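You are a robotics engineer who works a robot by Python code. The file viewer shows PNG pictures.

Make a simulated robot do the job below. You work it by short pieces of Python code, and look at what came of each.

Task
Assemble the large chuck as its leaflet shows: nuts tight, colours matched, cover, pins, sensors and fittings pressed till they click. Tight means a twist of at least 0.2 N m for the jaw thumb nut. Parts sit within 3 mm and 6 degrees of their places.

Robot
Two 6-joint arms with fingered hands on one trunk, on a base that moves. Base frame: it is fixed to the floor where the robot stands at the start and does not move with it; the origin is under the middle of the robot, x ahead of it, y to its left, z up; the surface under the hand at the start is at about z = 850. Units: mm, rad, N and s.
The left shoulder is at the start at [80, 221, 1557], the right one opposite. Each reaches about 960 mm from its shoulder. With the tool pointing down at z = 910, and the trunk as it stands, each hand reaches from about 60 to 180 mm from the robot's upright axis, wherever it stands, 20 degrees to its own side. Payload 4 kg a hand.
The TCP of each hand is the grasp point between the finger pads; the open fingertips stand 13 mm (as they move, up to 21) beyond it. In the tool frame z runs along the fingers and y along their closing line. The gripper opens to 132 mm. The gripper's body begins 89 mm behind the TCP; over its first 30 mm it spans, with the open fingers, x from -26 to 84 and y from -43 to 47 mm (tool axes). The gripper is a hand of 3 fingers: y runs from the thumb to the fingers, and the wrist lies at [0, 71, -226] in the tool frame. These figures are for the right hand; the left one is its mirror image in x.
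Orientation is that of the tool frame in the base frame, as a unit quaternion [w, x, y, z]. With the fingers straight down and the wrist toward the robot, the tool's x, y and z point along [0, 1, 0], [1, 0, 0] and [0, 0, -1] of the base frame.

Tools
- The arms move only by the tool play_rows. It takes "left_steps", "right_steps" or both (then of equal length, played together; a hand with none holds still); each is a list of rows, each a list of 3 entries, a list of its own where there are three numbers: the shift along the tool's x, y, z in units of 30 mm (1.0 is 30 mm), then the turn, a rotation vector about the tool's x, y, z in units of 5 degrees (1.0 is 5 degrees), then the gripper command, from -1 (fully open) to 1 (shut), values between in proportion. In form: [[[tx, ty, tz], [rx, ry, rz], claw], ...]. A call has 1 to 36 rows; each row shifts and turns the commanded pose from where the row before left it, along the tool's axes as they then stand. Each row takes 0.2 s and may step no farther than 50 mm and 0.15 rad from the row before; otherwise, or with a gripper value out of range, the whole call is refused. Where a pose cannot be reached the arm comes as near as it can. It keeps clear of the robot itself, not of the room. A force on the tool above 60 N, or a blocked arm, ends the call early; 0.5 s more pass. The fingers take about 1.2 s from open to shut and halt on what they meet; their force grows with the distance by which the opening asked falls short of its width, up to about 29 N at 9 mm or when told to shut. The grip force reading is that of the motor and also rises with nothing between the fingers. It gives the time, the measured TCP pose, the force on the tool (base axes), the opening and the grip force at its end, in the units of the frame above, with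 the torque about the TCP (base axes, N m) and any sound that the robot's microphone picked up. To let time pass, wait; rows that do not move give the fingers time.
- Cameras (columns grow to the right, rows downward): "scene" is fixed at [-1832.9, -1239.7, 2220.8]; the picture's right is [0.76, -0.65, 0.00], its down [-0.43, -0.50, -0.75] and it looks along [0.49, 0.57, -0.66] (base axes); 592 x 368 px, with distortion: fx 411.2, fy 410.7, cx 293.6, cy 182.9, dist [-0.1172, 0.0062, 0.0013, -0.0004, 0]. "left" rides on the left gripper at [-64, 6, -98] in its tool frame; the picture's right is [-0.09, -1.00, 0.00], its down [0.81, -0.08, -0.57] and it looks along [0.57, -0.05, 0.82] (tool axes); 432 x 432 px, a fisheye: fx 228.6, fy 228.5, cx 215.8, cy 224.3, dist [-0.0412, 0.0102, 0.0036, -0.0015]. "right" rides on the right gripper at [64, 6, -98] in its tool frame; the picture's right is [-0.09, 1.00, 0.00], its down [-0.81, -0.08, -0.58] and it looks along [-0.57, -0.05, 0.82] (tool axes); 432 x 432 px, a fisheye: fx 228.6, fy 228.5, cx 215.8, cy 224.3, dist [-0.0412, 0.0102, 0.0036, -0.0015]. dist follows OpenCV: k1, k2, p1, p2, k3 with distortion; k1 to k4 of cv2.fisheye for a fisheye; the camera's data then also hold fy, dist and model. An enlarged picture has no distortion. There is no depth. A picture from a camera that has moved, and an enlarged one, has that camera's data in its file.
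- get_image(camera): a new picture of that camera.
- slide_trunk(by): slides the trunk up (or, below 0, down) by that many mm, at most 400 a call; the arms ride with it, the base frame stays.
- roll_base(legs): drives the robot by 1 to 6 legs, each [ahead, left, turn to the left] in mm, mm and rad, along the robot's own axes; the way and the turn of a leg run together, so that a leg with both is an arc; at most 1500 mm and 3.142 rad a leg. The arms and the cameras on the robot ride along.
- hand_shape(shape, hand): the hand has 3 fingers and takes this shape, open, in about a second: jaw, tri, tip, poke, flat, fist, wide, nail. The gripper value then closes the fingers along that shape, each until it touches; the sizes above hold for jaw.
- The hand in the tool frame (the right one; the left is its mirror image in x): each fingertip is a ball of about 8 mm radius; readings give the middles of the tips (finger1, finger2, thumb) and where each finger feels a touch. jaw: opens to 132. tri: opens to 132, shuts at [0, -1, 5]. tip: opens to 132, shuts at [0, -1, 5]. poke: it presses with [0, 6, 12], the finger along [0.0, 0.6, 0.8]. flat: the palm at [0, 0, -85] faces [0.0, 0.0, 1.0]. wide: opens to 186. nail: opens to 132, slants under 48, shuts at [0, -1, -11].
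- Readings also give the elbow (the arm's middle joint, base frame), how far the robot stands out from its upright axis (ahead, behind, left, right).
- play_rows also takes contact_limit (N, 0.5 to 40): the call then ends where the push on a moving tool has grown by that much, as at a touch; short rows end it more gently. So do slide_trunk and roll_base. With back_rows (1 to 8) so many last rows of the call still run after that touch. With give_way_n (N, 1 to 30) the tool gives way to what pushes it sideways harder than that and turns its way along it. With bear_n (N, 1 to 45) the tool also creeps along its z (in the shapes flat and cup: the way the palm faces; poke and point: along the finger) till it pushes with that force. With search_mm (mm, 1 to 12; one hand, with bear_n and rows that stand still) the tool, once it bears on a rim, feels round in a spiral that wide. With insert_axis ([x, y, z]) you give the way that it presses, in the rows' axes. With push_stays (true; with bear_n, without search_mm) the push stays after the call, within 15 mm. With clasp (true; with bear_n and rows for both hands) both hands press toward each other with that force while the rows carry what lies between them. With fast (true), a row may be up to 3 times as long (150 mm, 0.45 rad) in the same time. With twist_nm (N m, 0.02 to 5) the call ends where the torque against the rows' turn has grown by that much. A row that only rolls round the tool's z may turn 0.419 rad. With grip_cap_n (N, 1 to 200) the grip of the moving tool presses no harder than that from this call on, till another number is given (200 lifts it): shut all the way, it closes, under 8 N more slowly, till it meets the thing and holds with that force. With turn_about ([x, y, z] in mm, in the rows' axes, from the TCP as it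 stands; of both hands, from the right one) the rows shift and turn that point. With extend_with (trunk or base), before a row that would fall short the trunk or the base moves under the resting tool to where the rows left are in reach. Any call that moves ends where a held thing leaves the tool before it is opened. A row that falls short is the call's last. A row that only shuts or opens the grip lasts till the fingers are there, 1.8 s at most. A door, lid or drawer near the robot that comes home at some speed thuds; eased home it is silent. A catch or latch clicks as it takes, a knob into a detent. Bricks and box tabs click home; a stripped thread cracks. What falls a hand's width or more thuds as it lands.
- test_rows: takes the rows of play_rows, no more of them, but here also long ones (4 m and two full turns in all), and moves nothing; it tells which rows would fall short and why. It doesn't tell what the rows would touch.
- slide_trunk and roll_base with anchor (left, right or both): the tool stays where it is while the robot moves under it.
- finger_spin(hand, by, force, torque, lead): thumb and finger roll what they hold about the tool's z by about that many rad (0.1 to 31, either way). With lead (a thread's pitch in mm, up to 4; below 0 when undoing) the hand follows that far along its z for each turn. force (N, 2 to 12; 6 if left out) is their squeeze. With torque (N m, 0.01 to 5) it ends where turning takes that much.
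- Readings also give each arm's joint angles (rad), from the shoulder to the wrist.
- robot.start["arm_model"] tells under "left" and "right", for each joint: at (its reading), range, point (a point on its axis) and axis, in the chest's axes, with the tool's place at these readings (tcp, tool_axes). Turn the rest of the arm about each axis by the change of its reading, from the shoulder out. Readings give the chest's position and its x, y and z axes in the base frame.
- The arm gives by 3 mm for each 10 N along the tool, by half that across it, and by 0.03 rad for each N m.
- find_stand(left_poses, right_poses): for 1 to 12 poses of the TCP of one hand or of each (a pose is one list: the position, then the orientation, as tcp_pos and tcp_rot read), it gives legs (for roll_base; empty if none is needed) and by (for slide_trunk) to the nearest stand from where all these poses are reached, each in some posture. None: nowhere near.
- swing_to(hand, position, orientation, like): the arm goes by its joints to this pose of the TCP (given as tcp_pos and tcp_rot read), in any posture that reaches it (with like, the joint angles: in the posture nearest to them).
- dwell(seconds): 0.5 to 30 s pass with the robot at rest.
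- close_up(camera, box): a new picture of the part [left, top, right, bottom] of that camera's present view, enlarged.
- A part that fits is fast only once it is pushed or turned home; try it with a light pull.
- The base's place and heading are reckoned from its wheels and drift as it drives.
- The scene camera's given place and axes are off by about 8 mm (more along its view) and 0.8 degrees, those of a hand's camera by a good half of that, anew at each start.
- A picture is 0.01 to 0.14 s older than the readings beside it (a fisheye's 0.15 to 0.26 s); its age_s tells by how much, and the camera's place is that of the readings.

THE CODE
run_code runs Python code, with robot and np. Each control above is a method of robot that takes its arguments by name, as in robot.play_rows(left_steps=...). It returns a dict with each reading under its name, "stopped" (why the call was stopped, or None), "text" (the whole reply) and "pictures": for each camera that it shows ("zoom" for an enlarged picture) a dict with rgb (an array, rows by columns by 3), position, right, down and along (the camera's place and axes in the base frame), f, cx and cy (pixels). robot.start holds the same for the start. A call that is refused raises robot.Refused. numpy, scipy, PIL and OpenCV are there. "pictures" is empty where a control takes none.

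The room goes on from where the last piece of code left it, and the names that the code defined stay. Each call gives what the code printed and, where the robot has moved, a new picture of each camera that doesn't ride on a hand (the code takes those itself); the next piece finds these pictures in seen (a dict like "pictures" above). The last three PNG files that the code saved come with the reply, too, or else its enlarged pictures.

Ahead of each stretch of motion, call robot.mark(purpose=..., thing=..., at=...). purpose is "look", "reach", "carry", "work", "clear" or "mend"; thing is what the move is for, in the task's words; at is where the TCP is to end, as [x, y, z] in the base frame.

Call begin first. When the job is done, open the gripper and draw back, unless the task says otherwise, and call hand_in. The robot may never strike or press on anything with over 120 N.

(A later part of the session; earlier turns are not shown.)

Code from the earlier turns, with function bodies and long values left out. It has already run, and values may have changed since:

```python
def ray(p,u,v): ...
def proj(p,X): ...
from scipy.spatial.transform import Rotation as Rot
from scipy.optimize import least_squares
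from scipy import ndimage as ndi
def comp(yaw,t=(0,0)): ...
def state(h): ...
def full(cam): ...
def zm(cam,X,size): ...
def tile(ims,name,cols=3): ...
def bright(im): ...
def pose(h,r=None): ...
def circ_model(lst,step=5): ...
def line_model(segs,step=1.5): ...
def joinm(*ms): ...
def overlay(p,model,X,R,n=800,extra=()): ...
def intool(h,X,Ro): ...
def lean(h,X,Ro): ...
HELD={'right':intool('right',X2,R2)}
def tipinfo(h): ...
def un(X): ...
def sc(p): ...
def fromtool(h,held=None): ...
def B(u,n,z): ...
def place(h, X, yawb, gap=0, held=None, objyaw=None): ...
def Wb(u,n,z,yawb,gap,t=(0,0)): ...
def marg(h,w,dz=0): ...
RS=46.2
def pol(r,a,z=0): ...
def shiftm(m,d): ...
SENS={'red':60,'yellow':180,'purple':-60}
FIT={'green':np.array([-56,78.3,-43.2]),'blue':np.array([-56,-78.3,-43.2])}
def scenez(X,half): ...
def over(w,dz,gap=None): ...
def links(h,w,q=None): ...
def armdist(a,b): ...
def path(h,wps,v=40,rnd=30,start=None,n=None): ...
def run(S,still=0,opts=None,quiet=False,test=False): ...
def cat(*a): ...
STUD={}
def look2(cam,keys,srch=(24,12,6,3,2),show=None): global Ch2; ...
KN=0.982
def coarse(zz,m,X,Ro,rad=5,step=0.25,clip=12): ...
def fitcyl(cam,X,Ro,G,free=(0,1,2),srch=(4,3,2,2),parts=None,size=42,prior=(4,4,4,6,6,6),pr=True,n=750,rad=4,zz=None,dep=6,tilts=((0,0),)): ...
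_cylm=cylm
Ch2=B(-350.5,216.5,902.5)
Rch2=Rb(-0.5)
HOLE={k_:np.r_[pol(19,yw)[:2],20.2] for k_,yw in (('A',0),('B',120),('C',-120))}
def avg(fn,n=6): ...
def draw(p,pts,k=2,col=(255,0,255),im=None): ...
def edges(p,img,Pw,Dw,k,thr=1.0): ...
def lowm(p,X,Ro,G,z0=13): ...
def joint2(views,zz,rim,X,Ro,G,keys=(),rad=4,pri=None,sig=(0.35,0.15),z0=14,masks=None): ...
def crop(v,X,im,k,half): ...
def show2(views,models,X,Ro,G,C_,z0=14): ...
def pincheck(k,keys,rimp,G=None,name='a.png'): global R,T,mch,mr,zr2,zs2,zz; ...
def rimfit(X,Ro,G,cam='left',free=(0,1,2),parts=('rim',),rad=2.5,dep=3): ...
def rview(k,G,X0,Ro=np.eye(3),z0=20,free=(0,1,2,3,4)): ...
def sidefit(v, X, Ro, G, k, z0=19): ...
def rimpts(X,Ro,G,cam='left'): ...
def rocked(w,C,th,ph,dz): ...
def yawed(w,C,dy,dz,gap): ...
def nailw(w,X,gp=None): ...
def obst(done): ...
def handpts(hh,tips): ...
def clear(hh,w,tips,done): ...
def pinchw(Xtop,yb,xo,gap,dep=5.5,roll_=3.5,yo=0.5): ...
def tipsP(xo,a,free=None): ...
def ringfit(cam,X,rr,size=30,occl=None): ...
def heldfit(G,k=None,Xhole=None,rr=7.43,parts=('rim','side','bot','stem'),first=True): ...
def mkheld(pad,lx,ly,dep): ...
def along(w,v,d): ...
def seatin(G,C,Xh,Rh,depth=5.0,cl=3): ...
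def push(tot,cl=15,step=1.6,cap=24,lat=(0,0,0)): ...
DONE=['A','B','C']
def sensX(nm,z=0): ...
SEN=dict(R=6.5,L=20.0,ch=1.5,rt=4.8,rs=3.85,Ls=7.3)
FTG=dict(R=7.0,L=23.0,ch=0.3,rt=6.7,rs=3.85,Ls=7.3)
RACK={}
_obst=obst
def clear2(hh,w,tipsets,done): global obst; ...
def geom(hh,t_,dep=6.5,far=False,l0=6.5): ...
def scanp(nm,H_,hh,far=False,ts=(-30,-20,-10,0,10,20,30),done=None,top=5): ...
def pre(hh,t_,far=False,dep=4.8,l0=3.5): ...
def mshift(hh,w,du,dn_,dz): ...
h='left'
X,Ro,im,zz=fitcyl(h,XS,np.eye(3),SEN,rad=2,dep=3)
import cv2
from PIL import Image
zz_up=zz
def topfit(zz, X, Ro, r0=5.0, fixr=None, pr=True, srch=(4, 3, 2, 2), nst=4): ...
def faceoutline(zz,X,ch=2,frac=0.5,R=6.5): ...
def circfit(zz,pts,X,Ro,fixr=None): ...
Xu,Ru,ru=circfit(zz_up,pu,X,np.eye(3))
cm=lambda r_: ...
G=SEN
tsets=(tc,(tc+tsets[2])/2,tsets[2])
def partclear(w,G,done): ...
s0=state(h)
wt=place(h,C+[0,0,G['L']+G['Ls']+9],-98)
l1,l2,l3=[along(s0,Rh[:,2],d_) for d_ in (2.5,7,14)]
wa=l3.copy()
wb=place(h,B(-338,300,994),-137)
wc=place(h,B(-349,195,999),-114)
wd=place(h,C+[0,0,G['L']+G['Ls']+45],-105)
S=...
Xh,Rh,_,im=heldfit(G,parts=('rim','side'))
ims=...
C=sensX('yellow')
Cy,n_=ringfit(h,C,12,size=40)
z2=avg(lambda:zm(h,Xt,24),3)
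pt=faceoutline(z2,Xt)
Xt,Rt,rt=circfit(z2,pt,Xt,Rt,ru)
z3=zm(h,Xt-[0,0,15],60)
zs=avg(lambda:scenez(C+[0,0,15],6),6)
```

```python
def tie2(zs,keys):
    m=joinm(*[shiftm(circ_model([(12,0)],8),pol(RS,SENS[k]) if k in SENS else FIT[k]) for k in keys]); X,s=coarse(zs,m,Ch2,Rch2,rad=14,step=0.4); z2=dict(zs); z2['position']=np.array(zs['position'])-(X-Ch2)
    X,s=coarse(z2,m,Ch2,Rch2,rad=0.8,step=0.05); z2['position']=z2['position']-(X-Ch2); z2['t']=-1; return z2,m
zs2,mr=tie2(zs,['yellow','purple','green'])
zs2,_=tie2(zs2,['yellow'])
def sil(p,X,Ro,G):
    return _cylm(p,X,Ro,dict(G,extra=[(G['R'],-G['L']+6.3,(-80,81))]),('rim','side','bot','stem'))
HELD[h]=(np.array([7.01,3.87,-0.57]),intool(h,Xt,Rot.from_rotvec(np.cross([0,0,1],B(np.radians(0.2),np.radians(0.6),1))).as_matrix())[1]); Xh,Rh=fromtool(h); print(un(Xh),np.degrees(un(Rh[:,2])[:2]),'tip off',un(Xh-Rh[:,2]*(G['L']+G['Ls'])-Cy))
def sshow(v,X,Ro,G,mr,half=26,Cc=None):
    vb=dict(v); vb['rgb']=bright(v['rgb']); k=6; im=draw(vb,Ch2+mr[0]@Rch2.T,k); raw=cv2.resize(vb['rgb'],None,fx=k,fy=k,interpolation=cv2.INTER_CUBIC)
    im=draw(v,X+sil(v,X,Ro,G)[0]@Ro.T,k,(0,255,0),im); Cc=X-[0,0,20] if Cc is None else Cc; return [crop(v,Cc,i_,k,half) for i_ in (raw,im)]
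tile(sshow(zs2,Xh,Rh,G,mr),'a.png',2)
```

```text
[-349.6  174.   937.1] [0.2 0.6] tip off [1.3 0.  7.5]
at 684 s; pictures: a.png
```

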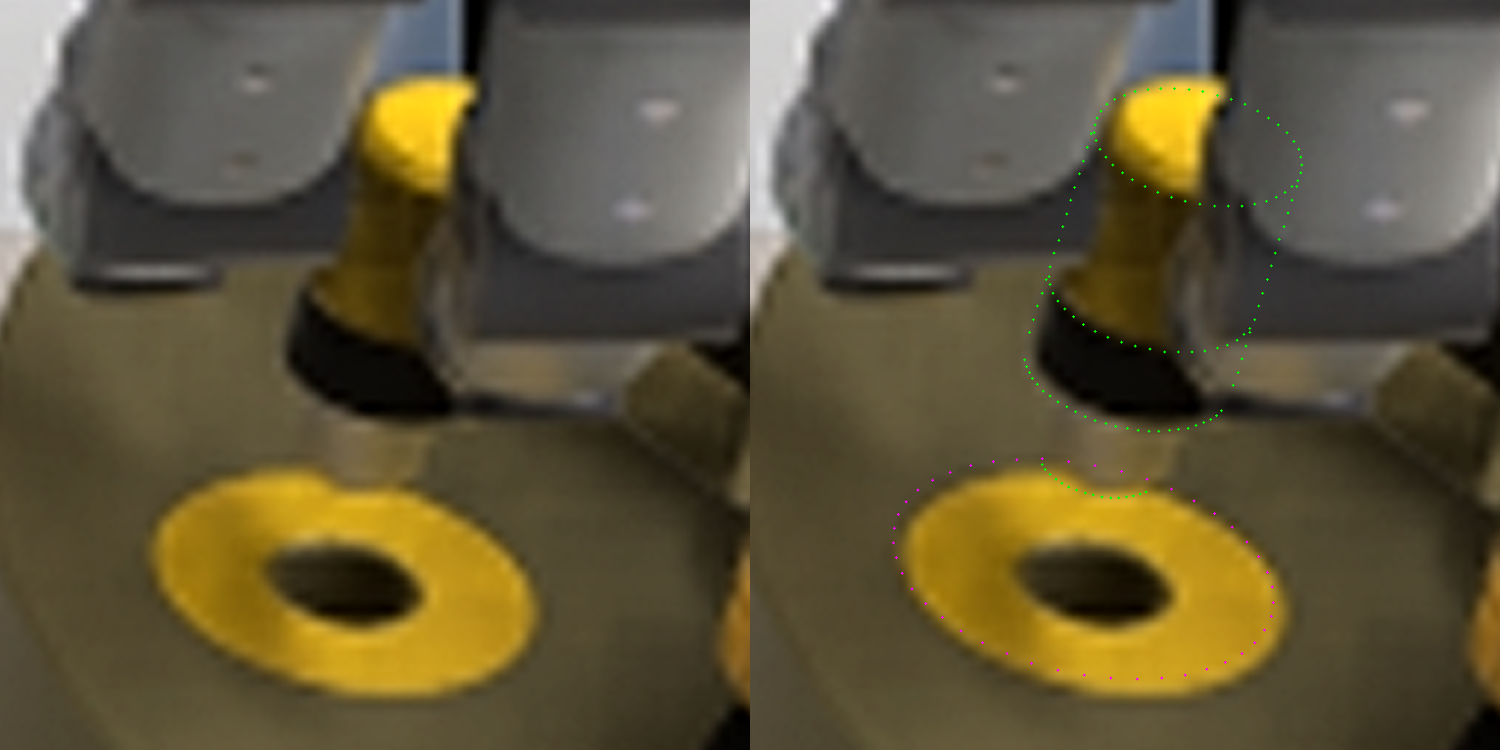

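```python
def tie3(zs,m,ks=(5,3,2,2)):
    z2=dict(zs); z2['t']=-1; img=ndi.gaussian_filter(zs['rgb'].astype(np.float32),(0.7,0.7,0)); Pw=Ch2+m[0]@Rch2.T; Dw=m[1]@Rch2.T; rt_,dn_=np.array(zs['right']),np.array(zs['down'])
    for k in ks:
        ok,e,nr=edges(z2,img,Pw,Dw,k,1.5); f=lambda x:((proj(z2,Pw+x[0]*rt_+x[1]*dn_)-e)*nr).sum(1)[ok]
        s=least_squares(f,[0,0],loss='cauchy',f_scale=0.5); z2['position']=np.array(z2['position'])-s.x[0]*rt_-s.x[1]*dn_
    print('tie n',ok.sum(),'rms',np.sqrt(np.mean(s.fun**2)).round(2)); return z2
my=shiftm(circ_model([(12,0)],6),pol(RS,SENS['yellow']))
zs2=tie3(zs2,my)
# band height from the upright picture
Xup,_,_,_=fitcyl(h,X,np.eye(3),SEN,rad=0,zz=zz_up)
best=[]
img=ndi.gaussian_filter(bright(zz_up['rgb']).astype(np.float32),(0.7,0.7,0))
for zb in np.arange(11,16,0.1):
    P,D=_cylm(zz_up,Xup,np.eye(3),dict(SEN,extra=[(6.5,-zb,(-50,51))]),('none',)); ok,e,nr=edges(zz_up,img,Xup+P,D,5,1.5); best.append((abs(((proj(zz_up,Xup+P)-e)*nr).sum(1)[ok].mean()) if ok.sum()>8 else 99,round(zb,1)))
print(sorted(best)[:3]); ZB=sorted(best)[0][1]
def sil(p,X,Ro,G): return _cylm(p,X,Ro,dict(G,extra=[(G['R'],-ZB,(-80,81))]),('rim','side','bot','stem'))
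tile(sshow(zs2,Xh,Rh,G,(my[0],my[1])),'a.png',2)
```

```text
tie n 46 rms 0.17
cyl [-330.6  381.9  879.6] tilt [0. 0.] (59, 103)
[(np.float64(0.057692307692307085), np.float64(13.5)), (np.float64(0.499999999999996), np.float64(13.6)), (np.float64(0.576923076923078), np.float64(13.4))]
at 684 s; pictures: a.png
```

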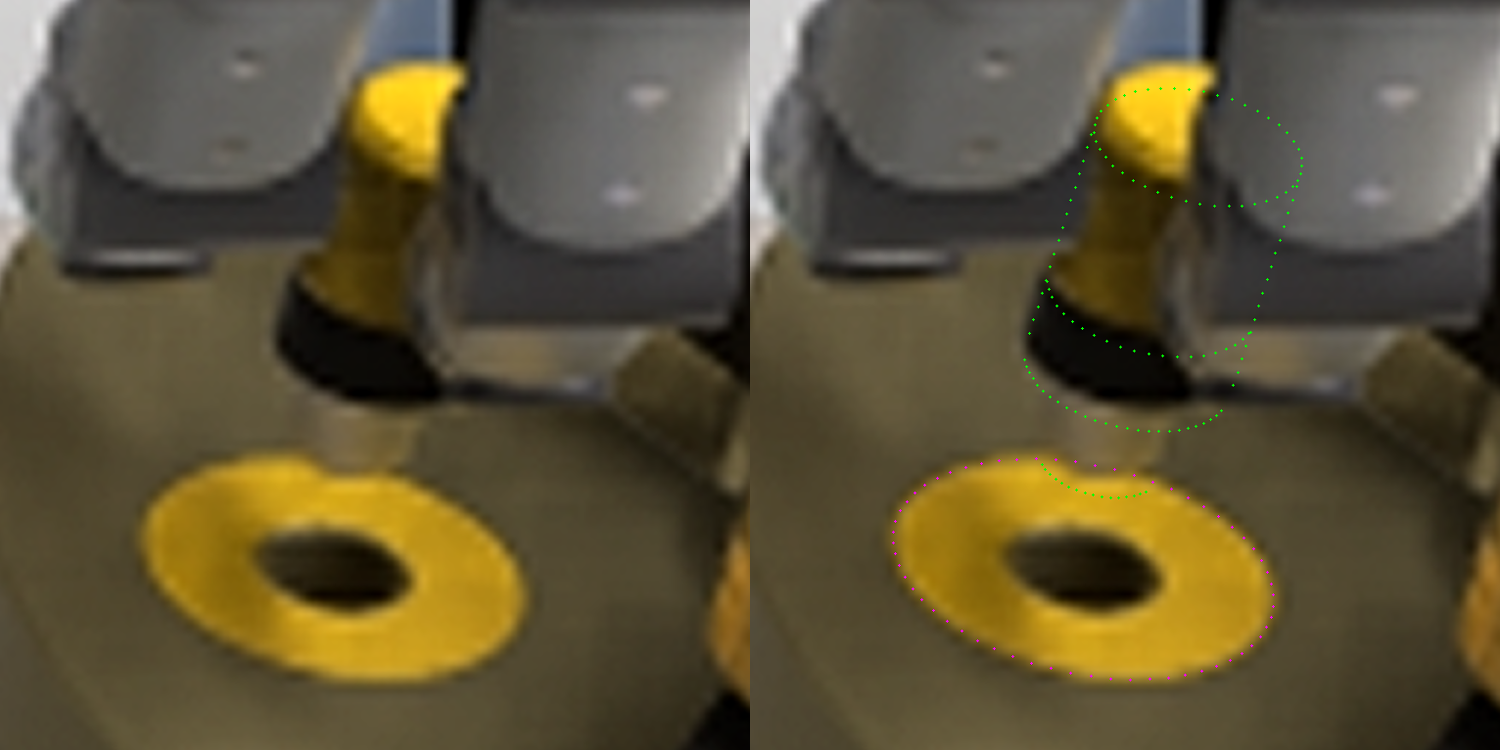

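```python
def jointface(zh,pts,v,X,Ro,G,arcs,tcal=(0.7,0.4),sides=(),pr=True):
    rays=[ray(zh,u,v_) for u,v_ in pts]; O=np.array([r_[0] for r_ in rays]); Dn=np.array([r_[1] for r_ in rays])
    img=ndi.gaussian_filter(bright(v['rgb']).astype(np.float32),(0.7,0.7,0)); c=np.array(v['position'])-X; al=np.degrees(np.arctan2(c[1],c[0]))
    ms=[circ_model([(rr,-z_,(al+a0,al+a1))],8) for rr,z_,a0,a1 in arcs]
    for sg,z0_,z1_ in sides:
        e=np.array([np.cos(np.radians(al+sg*90)),np.sin(np.radians(al+sg*90)),0])*G['R']; ms.append(line_model([(e-[0,0,z0_],e-[0,0,z1_])],0.7))
    P,D=joinm(*ms); Xs,s_=coarse(v,(P,D),X,Ro,rad=3,step=0.1,clip=200); x=np.r_[X,Rot.from_matrix(Ro).as_rotvec()[:2],4.77]; sc_=v['f']/np.linalg.norm(c)
    for it,k in enumerate((3,2,2)):
        R_=Rot.from_rotvec([x[3],x[4],0]).as_matrix(); ok,e,nr=edges(v,img,(x[:3] if it else Xs)+P@R_.T,D@R_.T,k,1.5)
        def f(x):
            R_=Rot.from_rotvec([x[3],x[4],0]).as_matrix(); n_=R_[:,2]; t=((x[:3]-O)@n_)/(Dn@n_)
            return np.r_[(np.linalg.norm(O+t[:,None]*Dn-x[:3],axis=1)-x[5])/0.1,((proj(v,x[:3]+P@R_.T)-e)*nr).sum(1)[ok]/sc_/0.25,(x[5]-4.8)/0.1]
        s=least_squares(f,x,loss='soft_l1'); x=s.x
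    R_=Rot.from_rotvec([x[3],x[4],0]).as_matrix()
    if pr: print('top',un(x[:3]),'tilt',np.degrees(un(R_[:,2])[:2]).round(1),'r %.2f'%x[5],'n',ok.sum(),len(P),'scene rms mm',(0.25*np.sqrt(np.mean(s.fun[len(pts):-1]**2))).round(2))
    return x[:3],R_,(P,D)
arcs=[(6.5,13.5,-75,-5),(6.5,19.45,-70,15),(3.5,26.75,-40,15)]
Xj,Rj,mj=jointface(z2,pt,zs2,Xh+[0,0,2],Rh,G,arcs,sides=[(-1,14.5,18.5)])
print('tip off ring model',un(Xj-Rj[:,2]*(G['L']+G['Ls'])-C),'off seen ring',un(Xj-Rj[:,2]*(G['L']+G['Ls'])-Cy)); lean(h,Xj,Rj)
tile(sshow(zs2,Xj,Rj,G,my),'a.png',2)
```

```text
top [-348.9  171.8  938.9] tilt [1.3 1.4] r 4.76 n 8 32 scene rms mm 0.19
tip off ring model [ 1.7 -3.   9.3] off seen ring [ 1.5 -2.6  9.3]
in tool [4.98, 3.66, -2.71] axis lean deg (x,y) [9.2 3.5]
at 684 s; pictures: a.png
```

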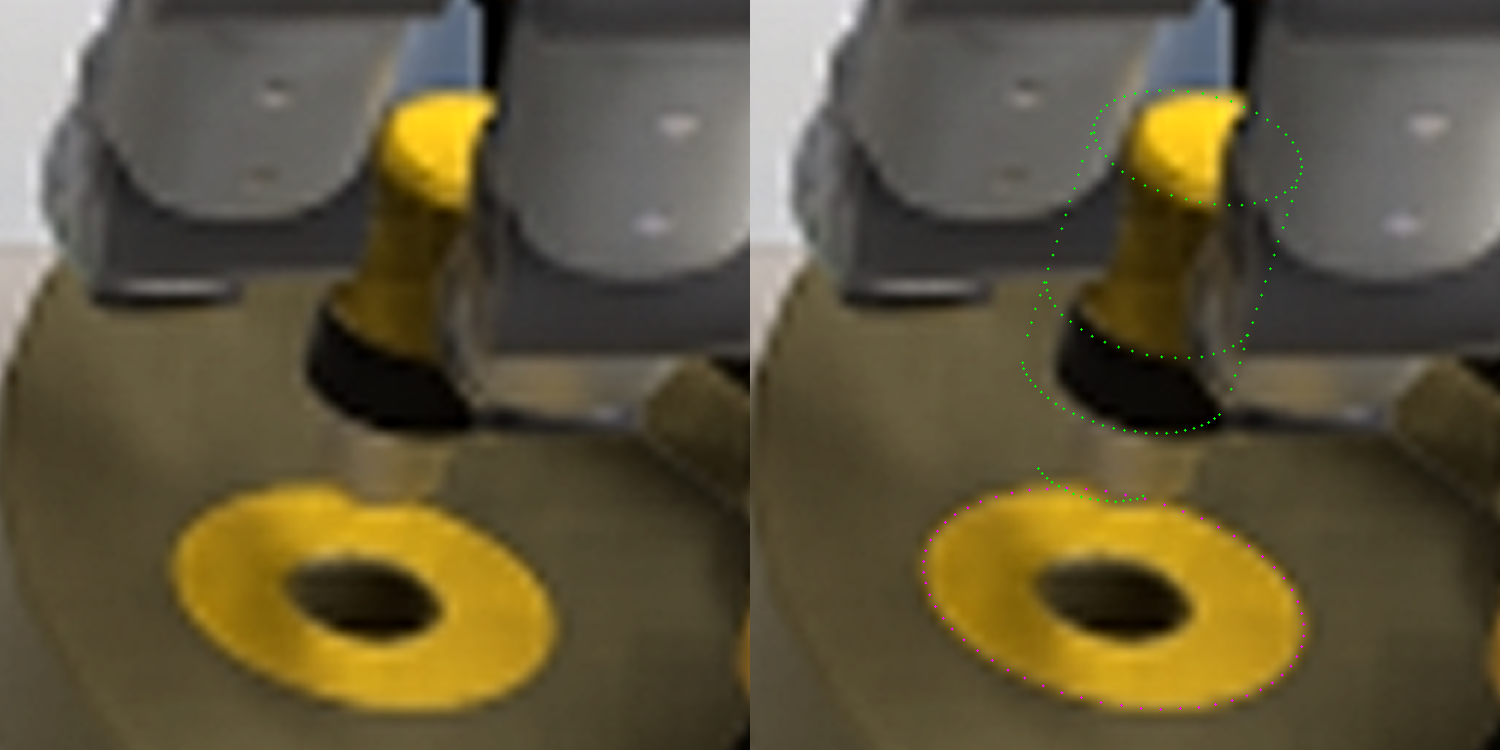

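```python
mall=joinm(*([shiftm(circ_model([(12,0)],10),pol(RS,SENS[k])) for k in SENS]+[shiftm(circ_model([(12,0)],10),FIT[k]) for k in FIT]+[shiftm(circ_model([(5.9,48)],15),np.r_[HOLE[k][:2],0]) for k in 'ABC']+[shiftm(circ_model([(7.43,0)],15),HOLE[k]) for k in 'ABC']+[shiftm(circ_model([(12.85*KN,0)],10),np.r_[STUD[k][:2],33.7]) for k in 'ABC']))
vb=dict(zs2); vb['rgb']=bright(zs2['rgb']); im=draw(vb,Ch2+mall[0]@Rch2.T,4); im=draw(vb,Xj+sil(vb,Xj,Rj,G)[0]@Rj.T,4,(0,255,0),im)
a=crop(vb,Ch2+B(0,-20,20),im,4,62)
z4=zm(h,Ch2+B(0,-28,25),95); b=overlay(z4,mall,Ch2,Rch2,750,extra=[Xj+cm(4.77)[0]@Rj.T])
tile([a,b],'a.png',2); print(zs2['rgb'].shape,zs2['f'],np.linalg.norm(zs2['position']-C))
```

```text
(373, 592, 3) 5772.4 2354.9609269510415
at 684 s; pictures: a.png
```

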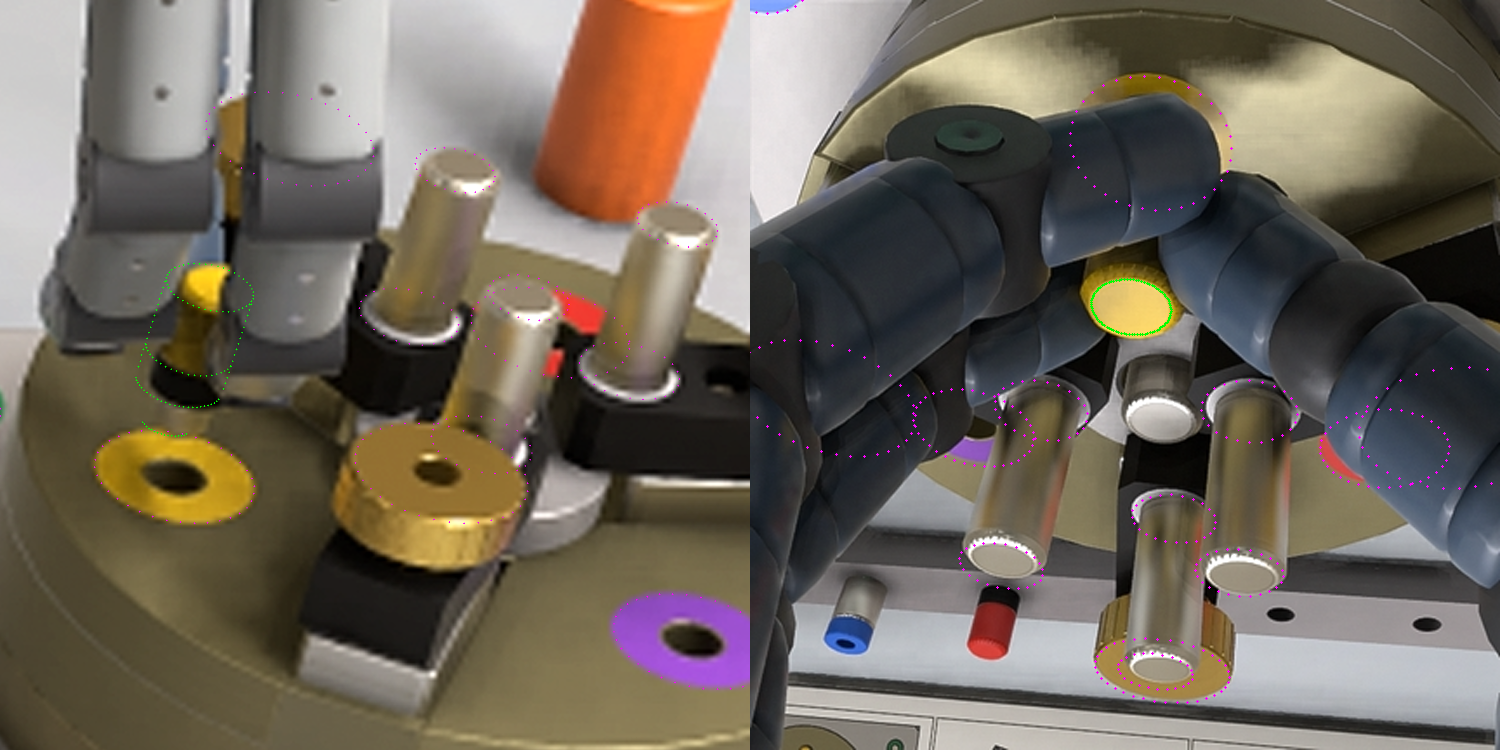

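```python
o=np.array(z2['position']); d=(Xt-o)/np.linalg.norm(Xt-o); print(un(o),un(d*100)/100, un(np.array(zs2['right'])*100)/100,un(np.array(zs2['down'])*100)/100,un((C-zs2['position'])/23.55)/100)
ims=[]
for s_ in (0,1.5,3,4.5):
    X_=Xt+d*s_; ims.append(cv2.resize(sshow(zs2,X_,Rh,G,my,half=22,Cc=C+[0,0,18])[1],(530,530))); print(un(X_))
ims.append(cv2.resize(sshow(zs2,X_,Rh,G,my,half=22,Cc=C+[0,0,18])[0],(530,530))); ims.append(overlay(z2,sil(z2,Xt,Rh,G),Xt,Rh,530))
tile(ims,'a.png',3)
```

```text
[-329.8   87.6 1023.3] [-0.2  0.7 -0.7] [0. 1. 0.] [-0.6  0.  -0.8] [ 0.8  0.3 -0.6]
[-348.9  172.   938.7]
[-349.1  173.   937.6]
[-349.4  174.1  936.6]
[-349.6  175.1  935.5]
at 684 s; pictures: a.png
```

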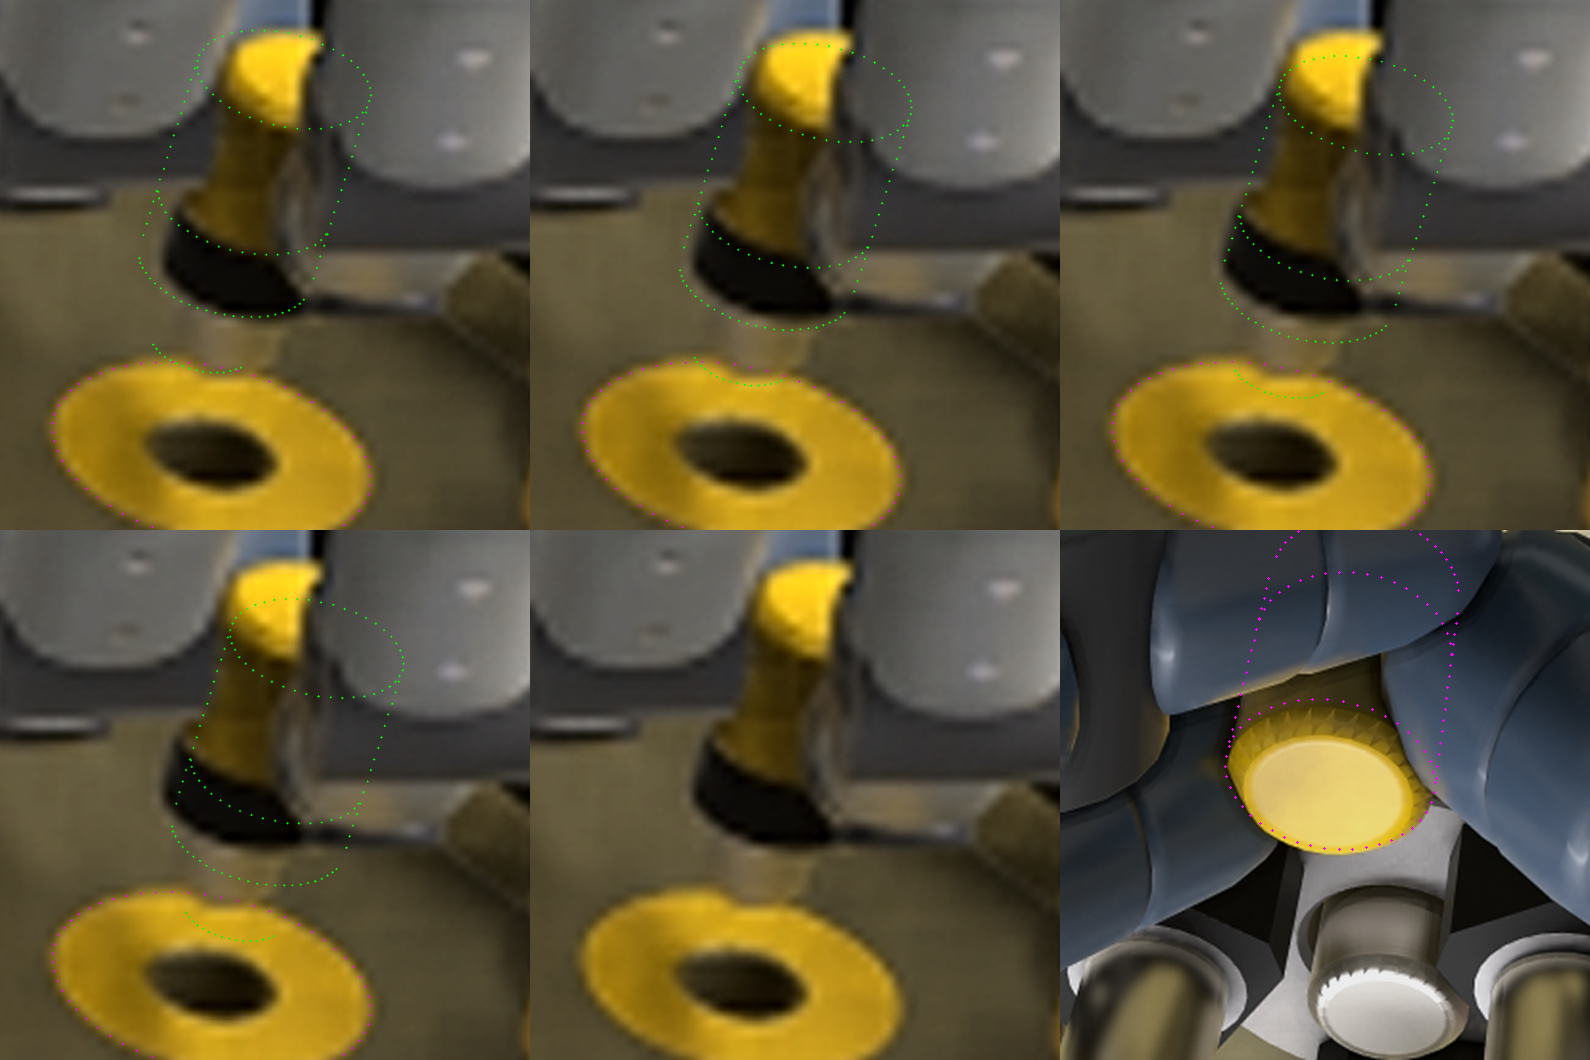

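```python
def tiltR(a,b): return Rot.from_rotvec(np.cross([0,0,1],B(np.radians(a),np.radians(b),1))).as_matrix()
Xh=B(-349.3,173.9,938.0); Rh=tiltR(0.4,0.8); HELD[h]=lean(h,Xh,Rh); C=Cy.copy()
w=place(h,C+[0,0,G['L']+G['Ls']+2.0],-98); print(un(w[:3]),w[3:]); s0=state(h); s0[6]=0
r=run({h:np.array([s0,over(w,2),w])},still=3,opts=dict(contact_limit=3))
def remeasure(nm_,keys):
    global z2,pt,zs2,Cy,Xt,Rt,Xh,Rh,C
    look2(h,keys,srch=(12,6,3,2)); C=sensX(nm_); Cy,n_=ringfit(h,C,12,size=40); print('ring',un(Cy),un(Cy-C),n_)
    Xh,Rh=fromtool(h); z2=avg(lambda:zm(h,Xh,24),3); pt=faceoutline(z2,Xh); Xt,Rt,rt=circfit(z2,pt,Xh,Rh,ru); lean(h,Xt,Rt)
    print('held model: top',un(Xh),'tip off',un(Xh-Rh[:,2]*(G['L']+G['Ls'])-Cy))
    zs=avg(lambda:scenez(C+[0,0,15],6),6); zs2,_=tie2(zs,['purple','green']); zs2=tie3(zs2,mring(['purple','green'])); zs2=tie3(zs2,mring([nm_]),ks=(2,2))
def mring(keys): return joinm(*[shiftm(circ_model([(12,0)],6),pol(RS,SENS[k]) if k in SENS else FIT[k]) for k in keys])
remeasure('yellow',['green','blue'])
tile(sshow(zs2,Xh+C-Cy,Rh,G,my,half=22,Cc=C+[0,0,14]),'a.png',2)
```

```text
in tool [6.98, 3.72, -1.52] axis lean deg (x,y) [8.7 4.4]
[-346.5  167.6  928.7] [-138.    -9.5   -2.6    0. ]
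t 685.6 stopped: None
  left unz [-346.8  165.1  928.2] yawb -98.1 tilt [-9.1 -2.4] F [ 0.2  0.3 -0.3] M [0.01, 0.04, 0.01] gap 0.9 gf 10.5
     tips [[-12.1, 2.1, 2.3], [12.5, 12.2, 5.3], [-0.8, -10.1, 5.0]] touch [None, [8.8, 7.3, 5.3], [3.0, -4.0, 4.5]]
     miss left [-0.3 -2.5 -0.5] [-0.1  0.4  0.2]
chuck [-351.5  218.7  901.8] (72, 180)
ring [-353.4  169.4  901.8] [-2.3 -3.1  0. ] (0, 3)
top [-349.9  170.1  930.5] tilt [ 4.1 -1. ] r 4.77 n 90 86
in tool [5.58, 2.54, -1.28] axis lean deg (x,y) [6.8 0.4]
held model: top [-351.3  171.2  931. ] tip off [2.2 1.7 2.5]
tie n 49 rms 0.19
tie n 12 rms 0.71
at 686 s; pictures: scene, a.png
```

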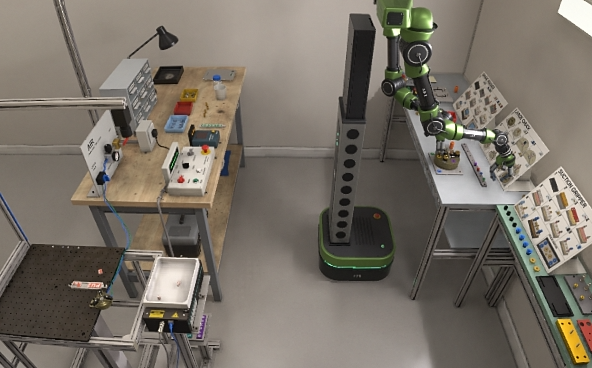

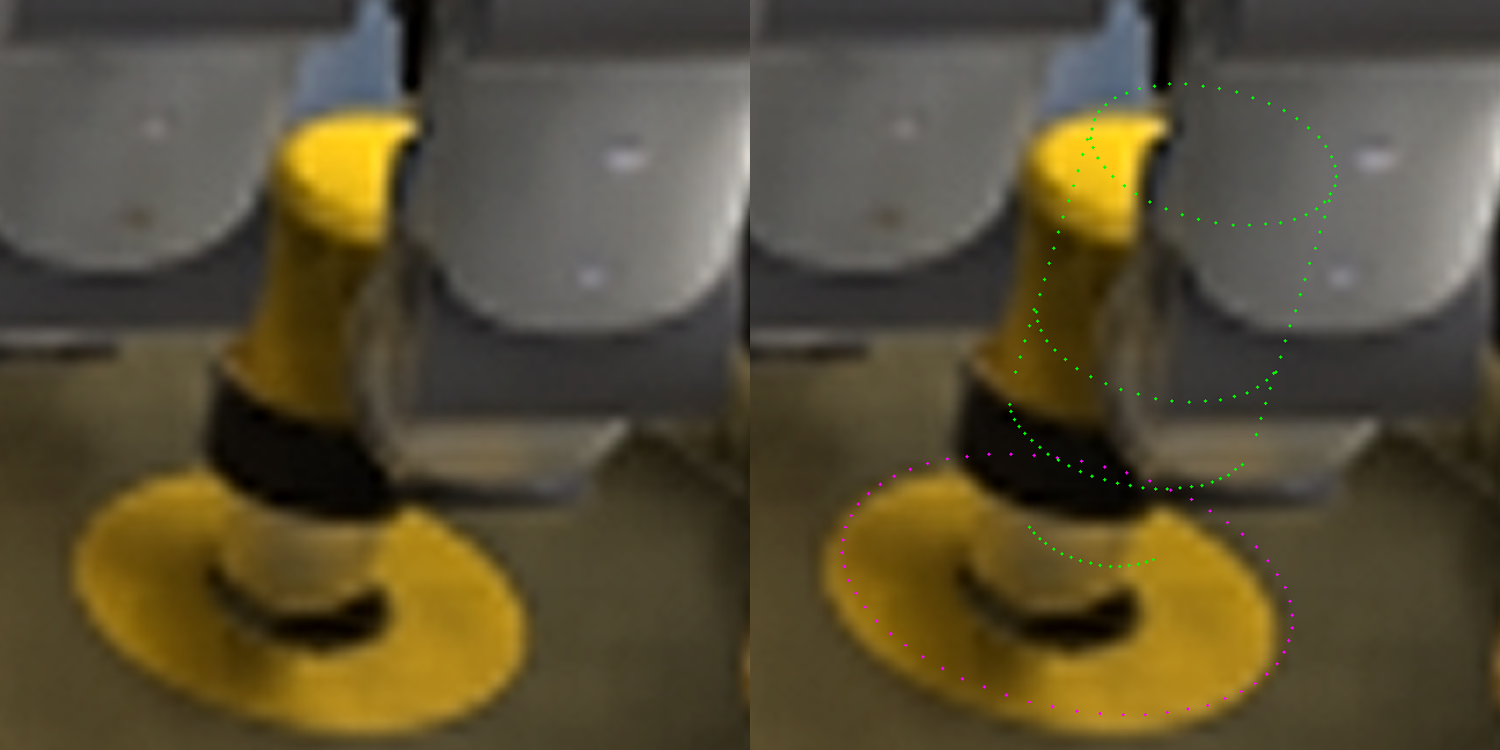

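```python
Xh=B(-350.3,171.7,930.0); Rh=tiltR(3.3,-1.3); HELD[h]=lean(h,Xh,Rh); C=sensX('yellow'); print('tip off',un(Xh-Rh[:,2]*(G['L']+G['Ls'])-C))
robot.mark(purpose='work',thing='yellow sensor',at=[float(v) for v in pose(h)[0]-[0,0,9]])
r=seatin(G,C+B(-0.2,0,0),Xh,Rh); tipinfo(h)
def remeasure(nm_,keys,tk=('purple','green')):
    global z2,pt,zs2,Xt,Rt,Xh,Rh,C
    look2(h,keys,srch=(12,6,3,2)); C=sensX(nm_)
    Xh,Rh=fromtool(h); z2=avg(lambda:zm(h,Xh,24),3); pt=faceoutline(z2,Xh); Xt,Rt,rt=circfit(z2,pt,Xh,Rh,ru); lean(h,Xt,Rt)
    print('held model: top',un(Xh),'top off',un(Xh-C-[0,0,G['L']]),'face off',un(Xt-C-[0,0,G['L']]))
    zs=avg(lambda:scenez(C+[0,0,15],6),6); zs2,_=tie2(zs,tk); zs2=tie3(zs2,mring(tk)); zs2=tie3(zs2,mring([nm_]),ks=(5,3,2))
remeasure('yellow',['green','blue'])
tile(sshow(zs2,C+[0,0,G['L']],np.eye(3),G,my,half=22,Cc=C+[0,0,14]),'a.png',2)
```

```text
in tool [7.16, 2.61, -0.53] axis lean deg (x,y) [6.6 1.2]
tip off [-0.7 -0.2  1.5]
t 687.4 stopped: None
  left unz [-346.5  166.   922.3] yawb -98.2 tilt [-9.1 -2.5] F [0.4 1.  0.1] M [0.0, 0.02, 0.02] gap 0.9 gf 10.8
     tips [[-12.1, 2.1, 2.3], [12.5, 12.2, 5.3], [-0.8, -10.1, 5.0]] touch [None, [9.1, 6.9, 5.2], [3.0, -4.2, 5.2]]
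     miss left [-0.2  0.7  0.6] [-0.1 -0.  -0.1]
None down 5.9 of 1.5 to the mouth
centres z [918.4 919.8 916.5]
  touch 1 [ -94.4 -384.2  919. ] dist 6.3 down 7 deg
  touch 2 [ -90.2 -372.4  917.3] dist 7.0 down -7 deg
chuck [-351.5  219.3  902.5] (46, 180)
top [-349.6  170.8  924.8] tilt [ 4.4 -3.1] r 4.77 n 90 85
in tool [5.4, 2.51, -1.52] axis lean deg (x,y) [4.7 0.3]
held model: top [-350.   172.6  924.1] top off [ 1.1 -0.5  2.2] face off [ 1.5 -2.4  2.9]
tie n 55 rms 0.21
tie n 38 rms 0.2
at 687 s; pictures: scene, a.png
```

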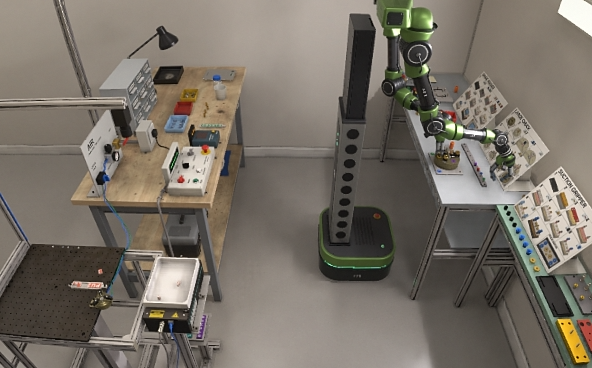

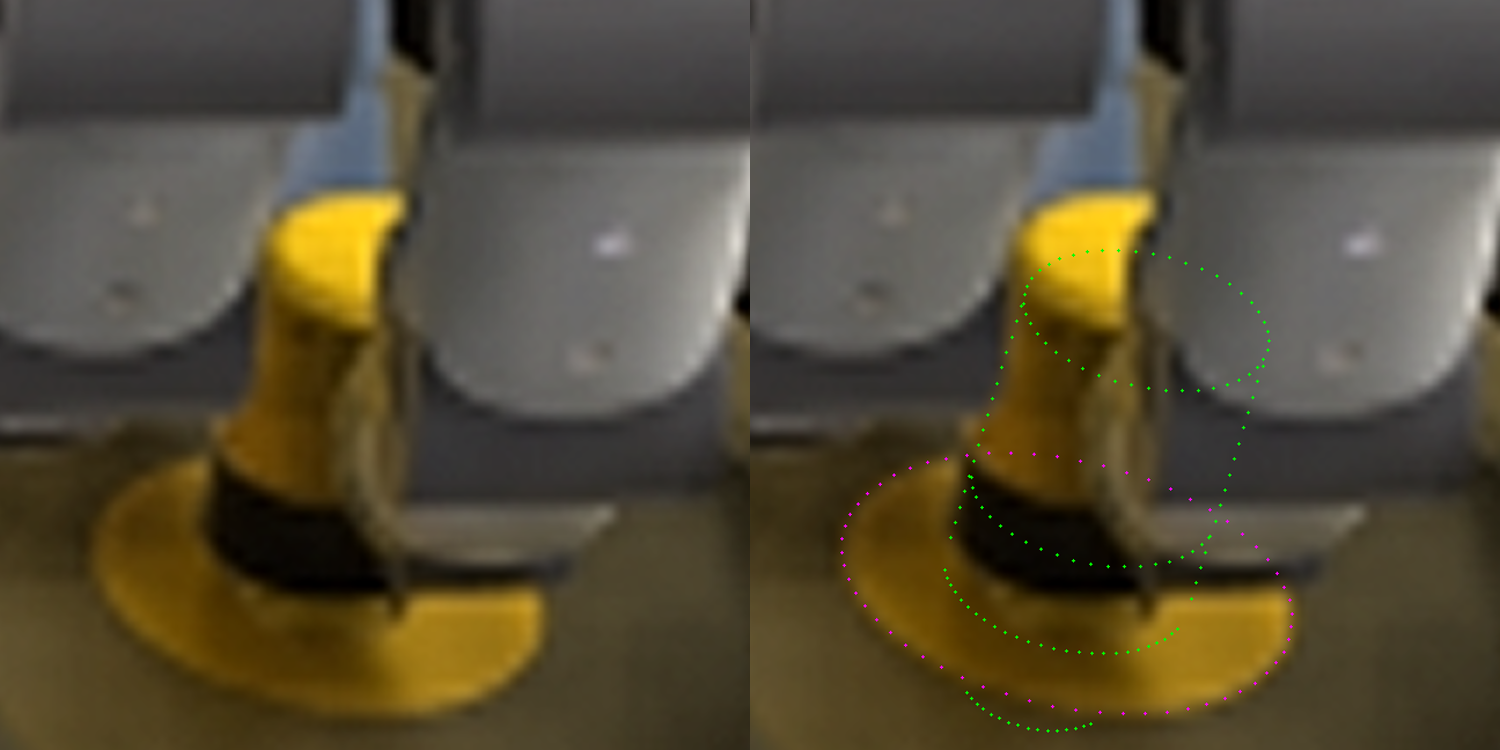

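```python
r=push(9.5,lat=B(-0.9,0.8,0))
remeasure('yellow',['green','blue'])
tile(sshow(zs2,C+[0,0,G['L']],np.eye(3),G,my,half=22,Cc=C+[0,0,14]),'a.png',2)
```

```text
t 689.6 stopped: None
  > heard: snap
  left unz [-346.6  167.7  917.9] yawb -97.9 tilt [-9.5 -2.8] F [ 3.6  2.1 11. ] M [-0.03, -0.03, 0.06] gap 1.6 gf 24.2
     tips [[-13.0, -3.4, 1.1], [12.0, 12.0, 4.6], [-0.6, -8.2, 3.5]] touch [None, [8.7, 8.6, 5.3], [0.8, -3.1, 2.9]]
     miss left [0.8 0.8 5. ] [ 0.3 -0.4 -0.3]
heard snap down 4.5
centres z [914.5 916.1 913.7]
  touch 1 [ -94.7 -386.2  914.6] dist 4.8 down 18 deg
  touch 2 [ -91.4 -372.3  914.9] dist 5.3 down -13 deg
chuck [-351.4  220.1  903.4] (49, 180)
top [-350.7  172.4  922.5] tilt [ 0.5 -1.6] r 4.77 n 90 78
in tool [5.89, 3.74, -3.5] axis lean deg (x,y) [7.2 4. ]
held model: top [-350.1  174.2  919.7] top off [ 0.9  0.3 -3.1] face off [ 0.3 -1.5 -0.3]
tie n 46 rms 0.22
tie n 33 rms 0.23
at 690 s; pictures: scene, a.png
```

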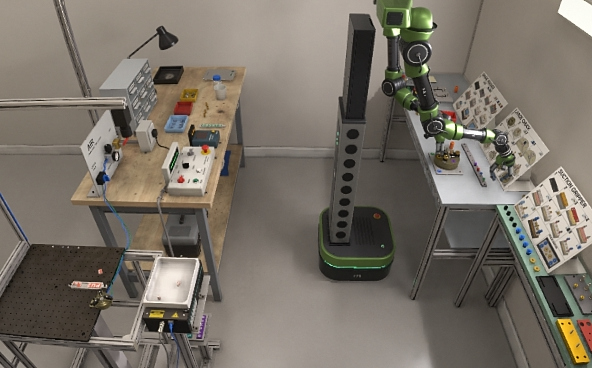

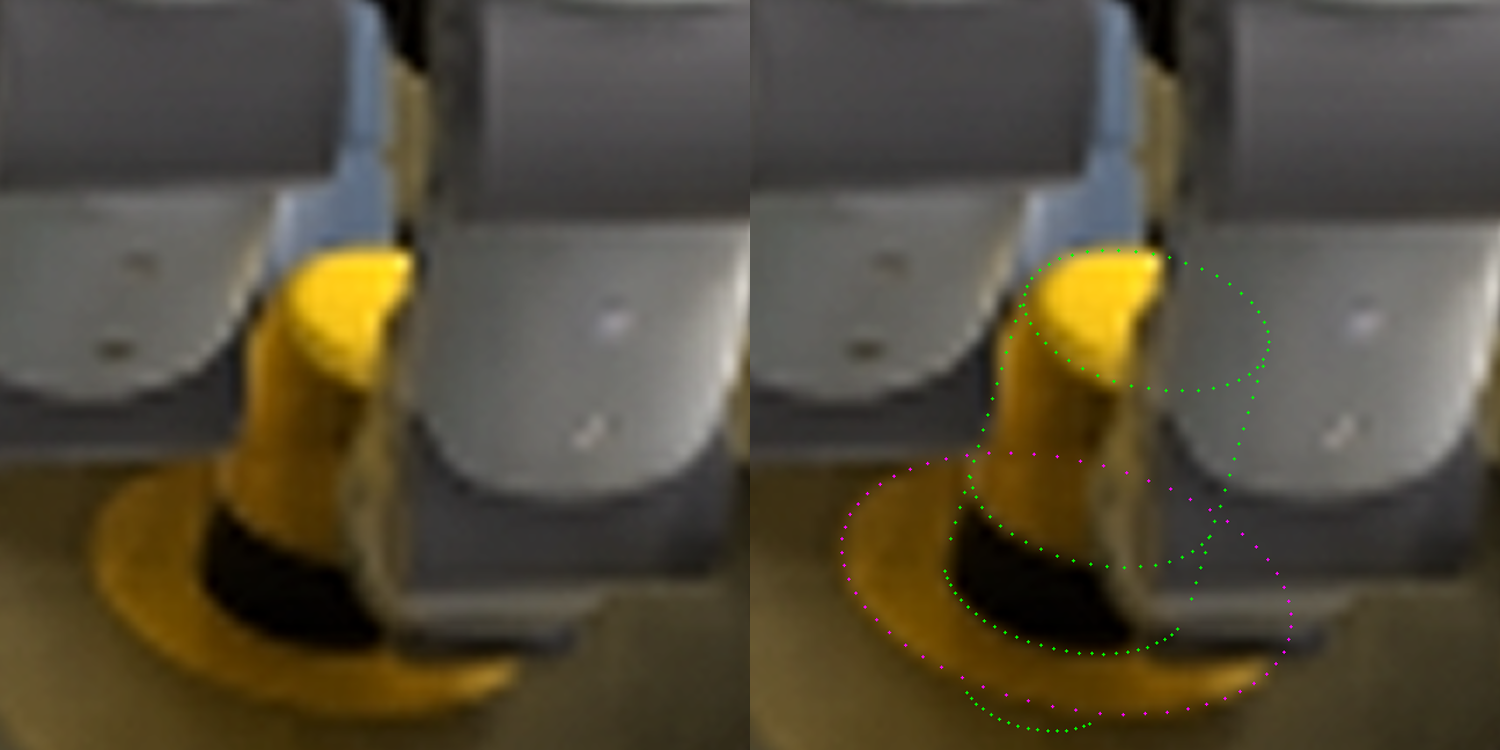

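```python
DONE.append('yellow')
PL={'purple':('left',-8,False,-177,-143,SEN),'red':('right',-8,False,140,142,SEN),'blue':('right',0,True,150,155,FTG),'green':('right',0,False,160,190,FTG)}
dn_=list(DONE)
for k_,(hh,t_,far_,yp,yq,G_) in PL.items():
    hd,ts=geom(hh,t_,far=far_); wp=place(hh,RACK[k_],yp,held=pre(hh,t_,far_)); wq=place(hh,sensX(k_,G_['L']),yq,held=hd)
    print(k_,'pick',[marg(hh,wp,dz)[0] for dz in (0,-25,-45)],'place',[marg(hh,wq,dz)[0] for dz in (0,-25,-45)],'+60',[marg(hh,over(wq,60),dz)[0] for dz in (0,-25,-45)],clear2(hh,wq,ts,dn_))
    dn_.append(k_)
hd,ts=geom('left',-8)
for yb in range(-160,-125,4):
    wq=place('left',sensX('purple',19.45),yb,held=hd); print(yb,clear2('left',wq,ts[:2],DONE),marg('left',wq)[0],round(armdist(links('left',wq),links('right',state('right')))))
print(un(state('right')[:3]))
```

```text
purple pick [-9, 0.42, 0.62] place [0.55, 0.48, 0.42] +60 [0.39, 0.33, 0.28] ((4.3, 'nutC'), -0.3)
red pick [0.63, 0.8, 0.83] place [0.56, 0.5, 0.45] +60 [0.42, 0.36, 0.31] ((4.4, 'nutB'), -0.3)
blue pick [0.8, 0.74, 0.71] place [0.86, 0.82, 0.76] +60 [0.71, 0.64, 0.58] ((23.2, 'jawC'), 99.0)
green pick [0.49, 0.44, 0.42] place [0.63, 0.59, 0.57] +60 [0.55, 0.52, 0.5] ((22.5, 'jawB'), 99.0)
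-160 ((-1.6, 'nutC'), 0.4) 0.69 91
-156 ((-0.4, 'nutC'), 0.4) 0.66 88
-152 ((1.0, 'nutC'), 0.4) 0.62 85
-148 ((2.6, 'nutC'), 0.4) 0.59 84
-144 ((4.4, 'nutC'), 0.4) 0.56 82
-140 ((3.7, 'nutA'), 0.4) 0.52 80
-136 ((1.3, 'nutA'), 0.4) 0.49 79
-132 ((-1.0, 'nutA'), 0.4) 0.46 78
-128 ((-3.2, 'nutA'), 0.4) 0.43 78
[-569.   420.3  934. ]
at 690 s; pictures: none, as the robot has not moved
```

```python
hd,ts=geom('left',-8); wq=place('left',sensX('purple',19.45),-143,held=hd); wp=place('left',RACK['purple'],-177,held=pre('left',-8))
print([un(p_).round().tolist() for p_ in links('left',wq)]); print([un(p_).round().tolist() for p_ in links('right',state('right'))])
print('left now',[un(p_).round().tolist() for p_ in links('left',state('left'))], armdist(links('left',state('left')),links('right',state('right'))))
```

```text
[[-81.0, -129.0, 1684.0], [-81.0, -129.0, 1580.0], [-115.0, -97.0, 1478.0], [-220.0, -1.0, 1254.0], [-292.0, 66.0, 1194.0], [-460.0, 220.0, 1145.0], [-428.0, 249.0, 1090.0], [-408.0, 263.0, 1038.0], [-396.0, 249.0, 919.0]]
[[-522.0, -134.0, 1684.0], [-522.0, -134.0, 1580.0], [-524.0, -98.0, 1473.0], [-528.0, 20.0, 1236.0], [-532.0, 124.0, 1186.0], [-541.0, 355.0, 1159.0], [-559.0, 397.0, 1106.0], [-569.0, 420.0, 1054.0], [-569.0, 420.0, 934.0]]
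left now [[-81.0, -129.0, 1684.0], [-81.0, -129.0, 1580.0], [-87.0, -123.0, 1468.0], [-132.0, -87.0, 1209.0], [-214.0, -20.0, 1163.0], [-395.0, 125.0, 1145.0], [-355.0, 140.0, 1089.0], [-335.0, 151.0, 1036.0], [-347.0, 168.0, 918.0]] 143.12892641241726
at 690 s; pictures: none, as the robot has not moved
```

```python
DZ=-32
def linksz(hh,w,dz): return links(hh,over(w,-dz))+[0,0,dz]
La=[linksz('left',w_,DZ) for w_ in (wq,over(wq,60),wp)]
for u_,n_,z_ in [(-620,400,950),(-660,380,950),(-700,380,950),(-660,330,950),(-700,330,950),(-680,280,950),(-640,280,950),(-640,200,950)]:
    w_=Wb(u_,n_,z_,145,20); Lr=linksz('right',w_,DZ); print((u_,n_,z_),[round(armdist(a_,Lr)) for a_ in La],marg('right',w_,DZ)[0],marg('right',over(w_,-DZ))[0],[un(p_).round().tolist() for p_ in Lr[3:7]])
p=sc(robot.get_image(camera='scene')['pictures']['scene'])
zs=scenez(B(-640,330,900),60)
im=draw(zs,np.array([B(u_,n_,850) for u_ in range(-800,-450,50) for n_ in range(100,500,50)]),2,(255,0,0)); im=draw(zs,np.array([B(-680,330,z_) for z_ in range(850,960,4)]),2,(0,255,0),im); Image.fromarray(im).save('a.png')
```

```text
(-620, 400, 950) [107, 110, 174] 0.45 0.45 [[-538.0, 1.0, 1197.0], [-552.0, 111.0, 1164.0], [-579.0, 342.0, 1176.0], [-605.0, 379.0, 1122.0]]
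(-660, 380, 950) [136, 140, 209] 0.34 0.34 [[-548.0, -14.0, 1192.0], [-571.0, 95.0, 1161.0], [-619.0, 322.0, 1176.0], [-645.0, 359.0, 1122.0]]
(-700, 380, 950) [163, 166, 240] 0.25 0.25 [[-560.0, -7.0, 1195.0], [-592.0, 100.0, 1163.0], [-659.0, 322.0, 1176.0], [-685.0, 359.0, 1122.0]]
(-660, 330, 950) [144, 148, 219] 0.3 0.3 [[-539.0, -63.0, 1178.0], [-565.0, 47.0, 1152.0], [-619.0, 272.0, 1176.0], [-645.0, 309.0, 1122.0]]
(-700, 330, 950) [173, 177, 253] 0.2 0.2 [[-549.0, -54.0, 1181.0], [-585.0, 53.0, 1153.0], [-659.0, 272.0, 1176.0], [-685.0, 309.0, 1122.0]]
(-680, 280, 950) [171, 174, 251] 0.2 0.2 [[-531.0, -105.0, 1173.0], [-567.0, 3.0, 1148.0], [-639.0, 222.0, 1176.0], [-665.0, 259.0, 1122.0]]
(-640, 280, 950) [138, 140, 214] 0.32 0.32 [[-526.0, -114.0, 1172.0], [-550.0, -4.0, 1147.0], [-599.0, 222.0, 1176.0], [-625.0, 259.0, 1122.0]]
(-640, 200, 950) [162, 162, 248] 0.25 0.25 [[-506.0, -189.0, 1176.0], [-537.0, -81.0, 1150.0], [-599.0, 142.0, 1176.0], [-625.0, 179.0, 1122.0]]
at 690 s; pictures: a.png
```

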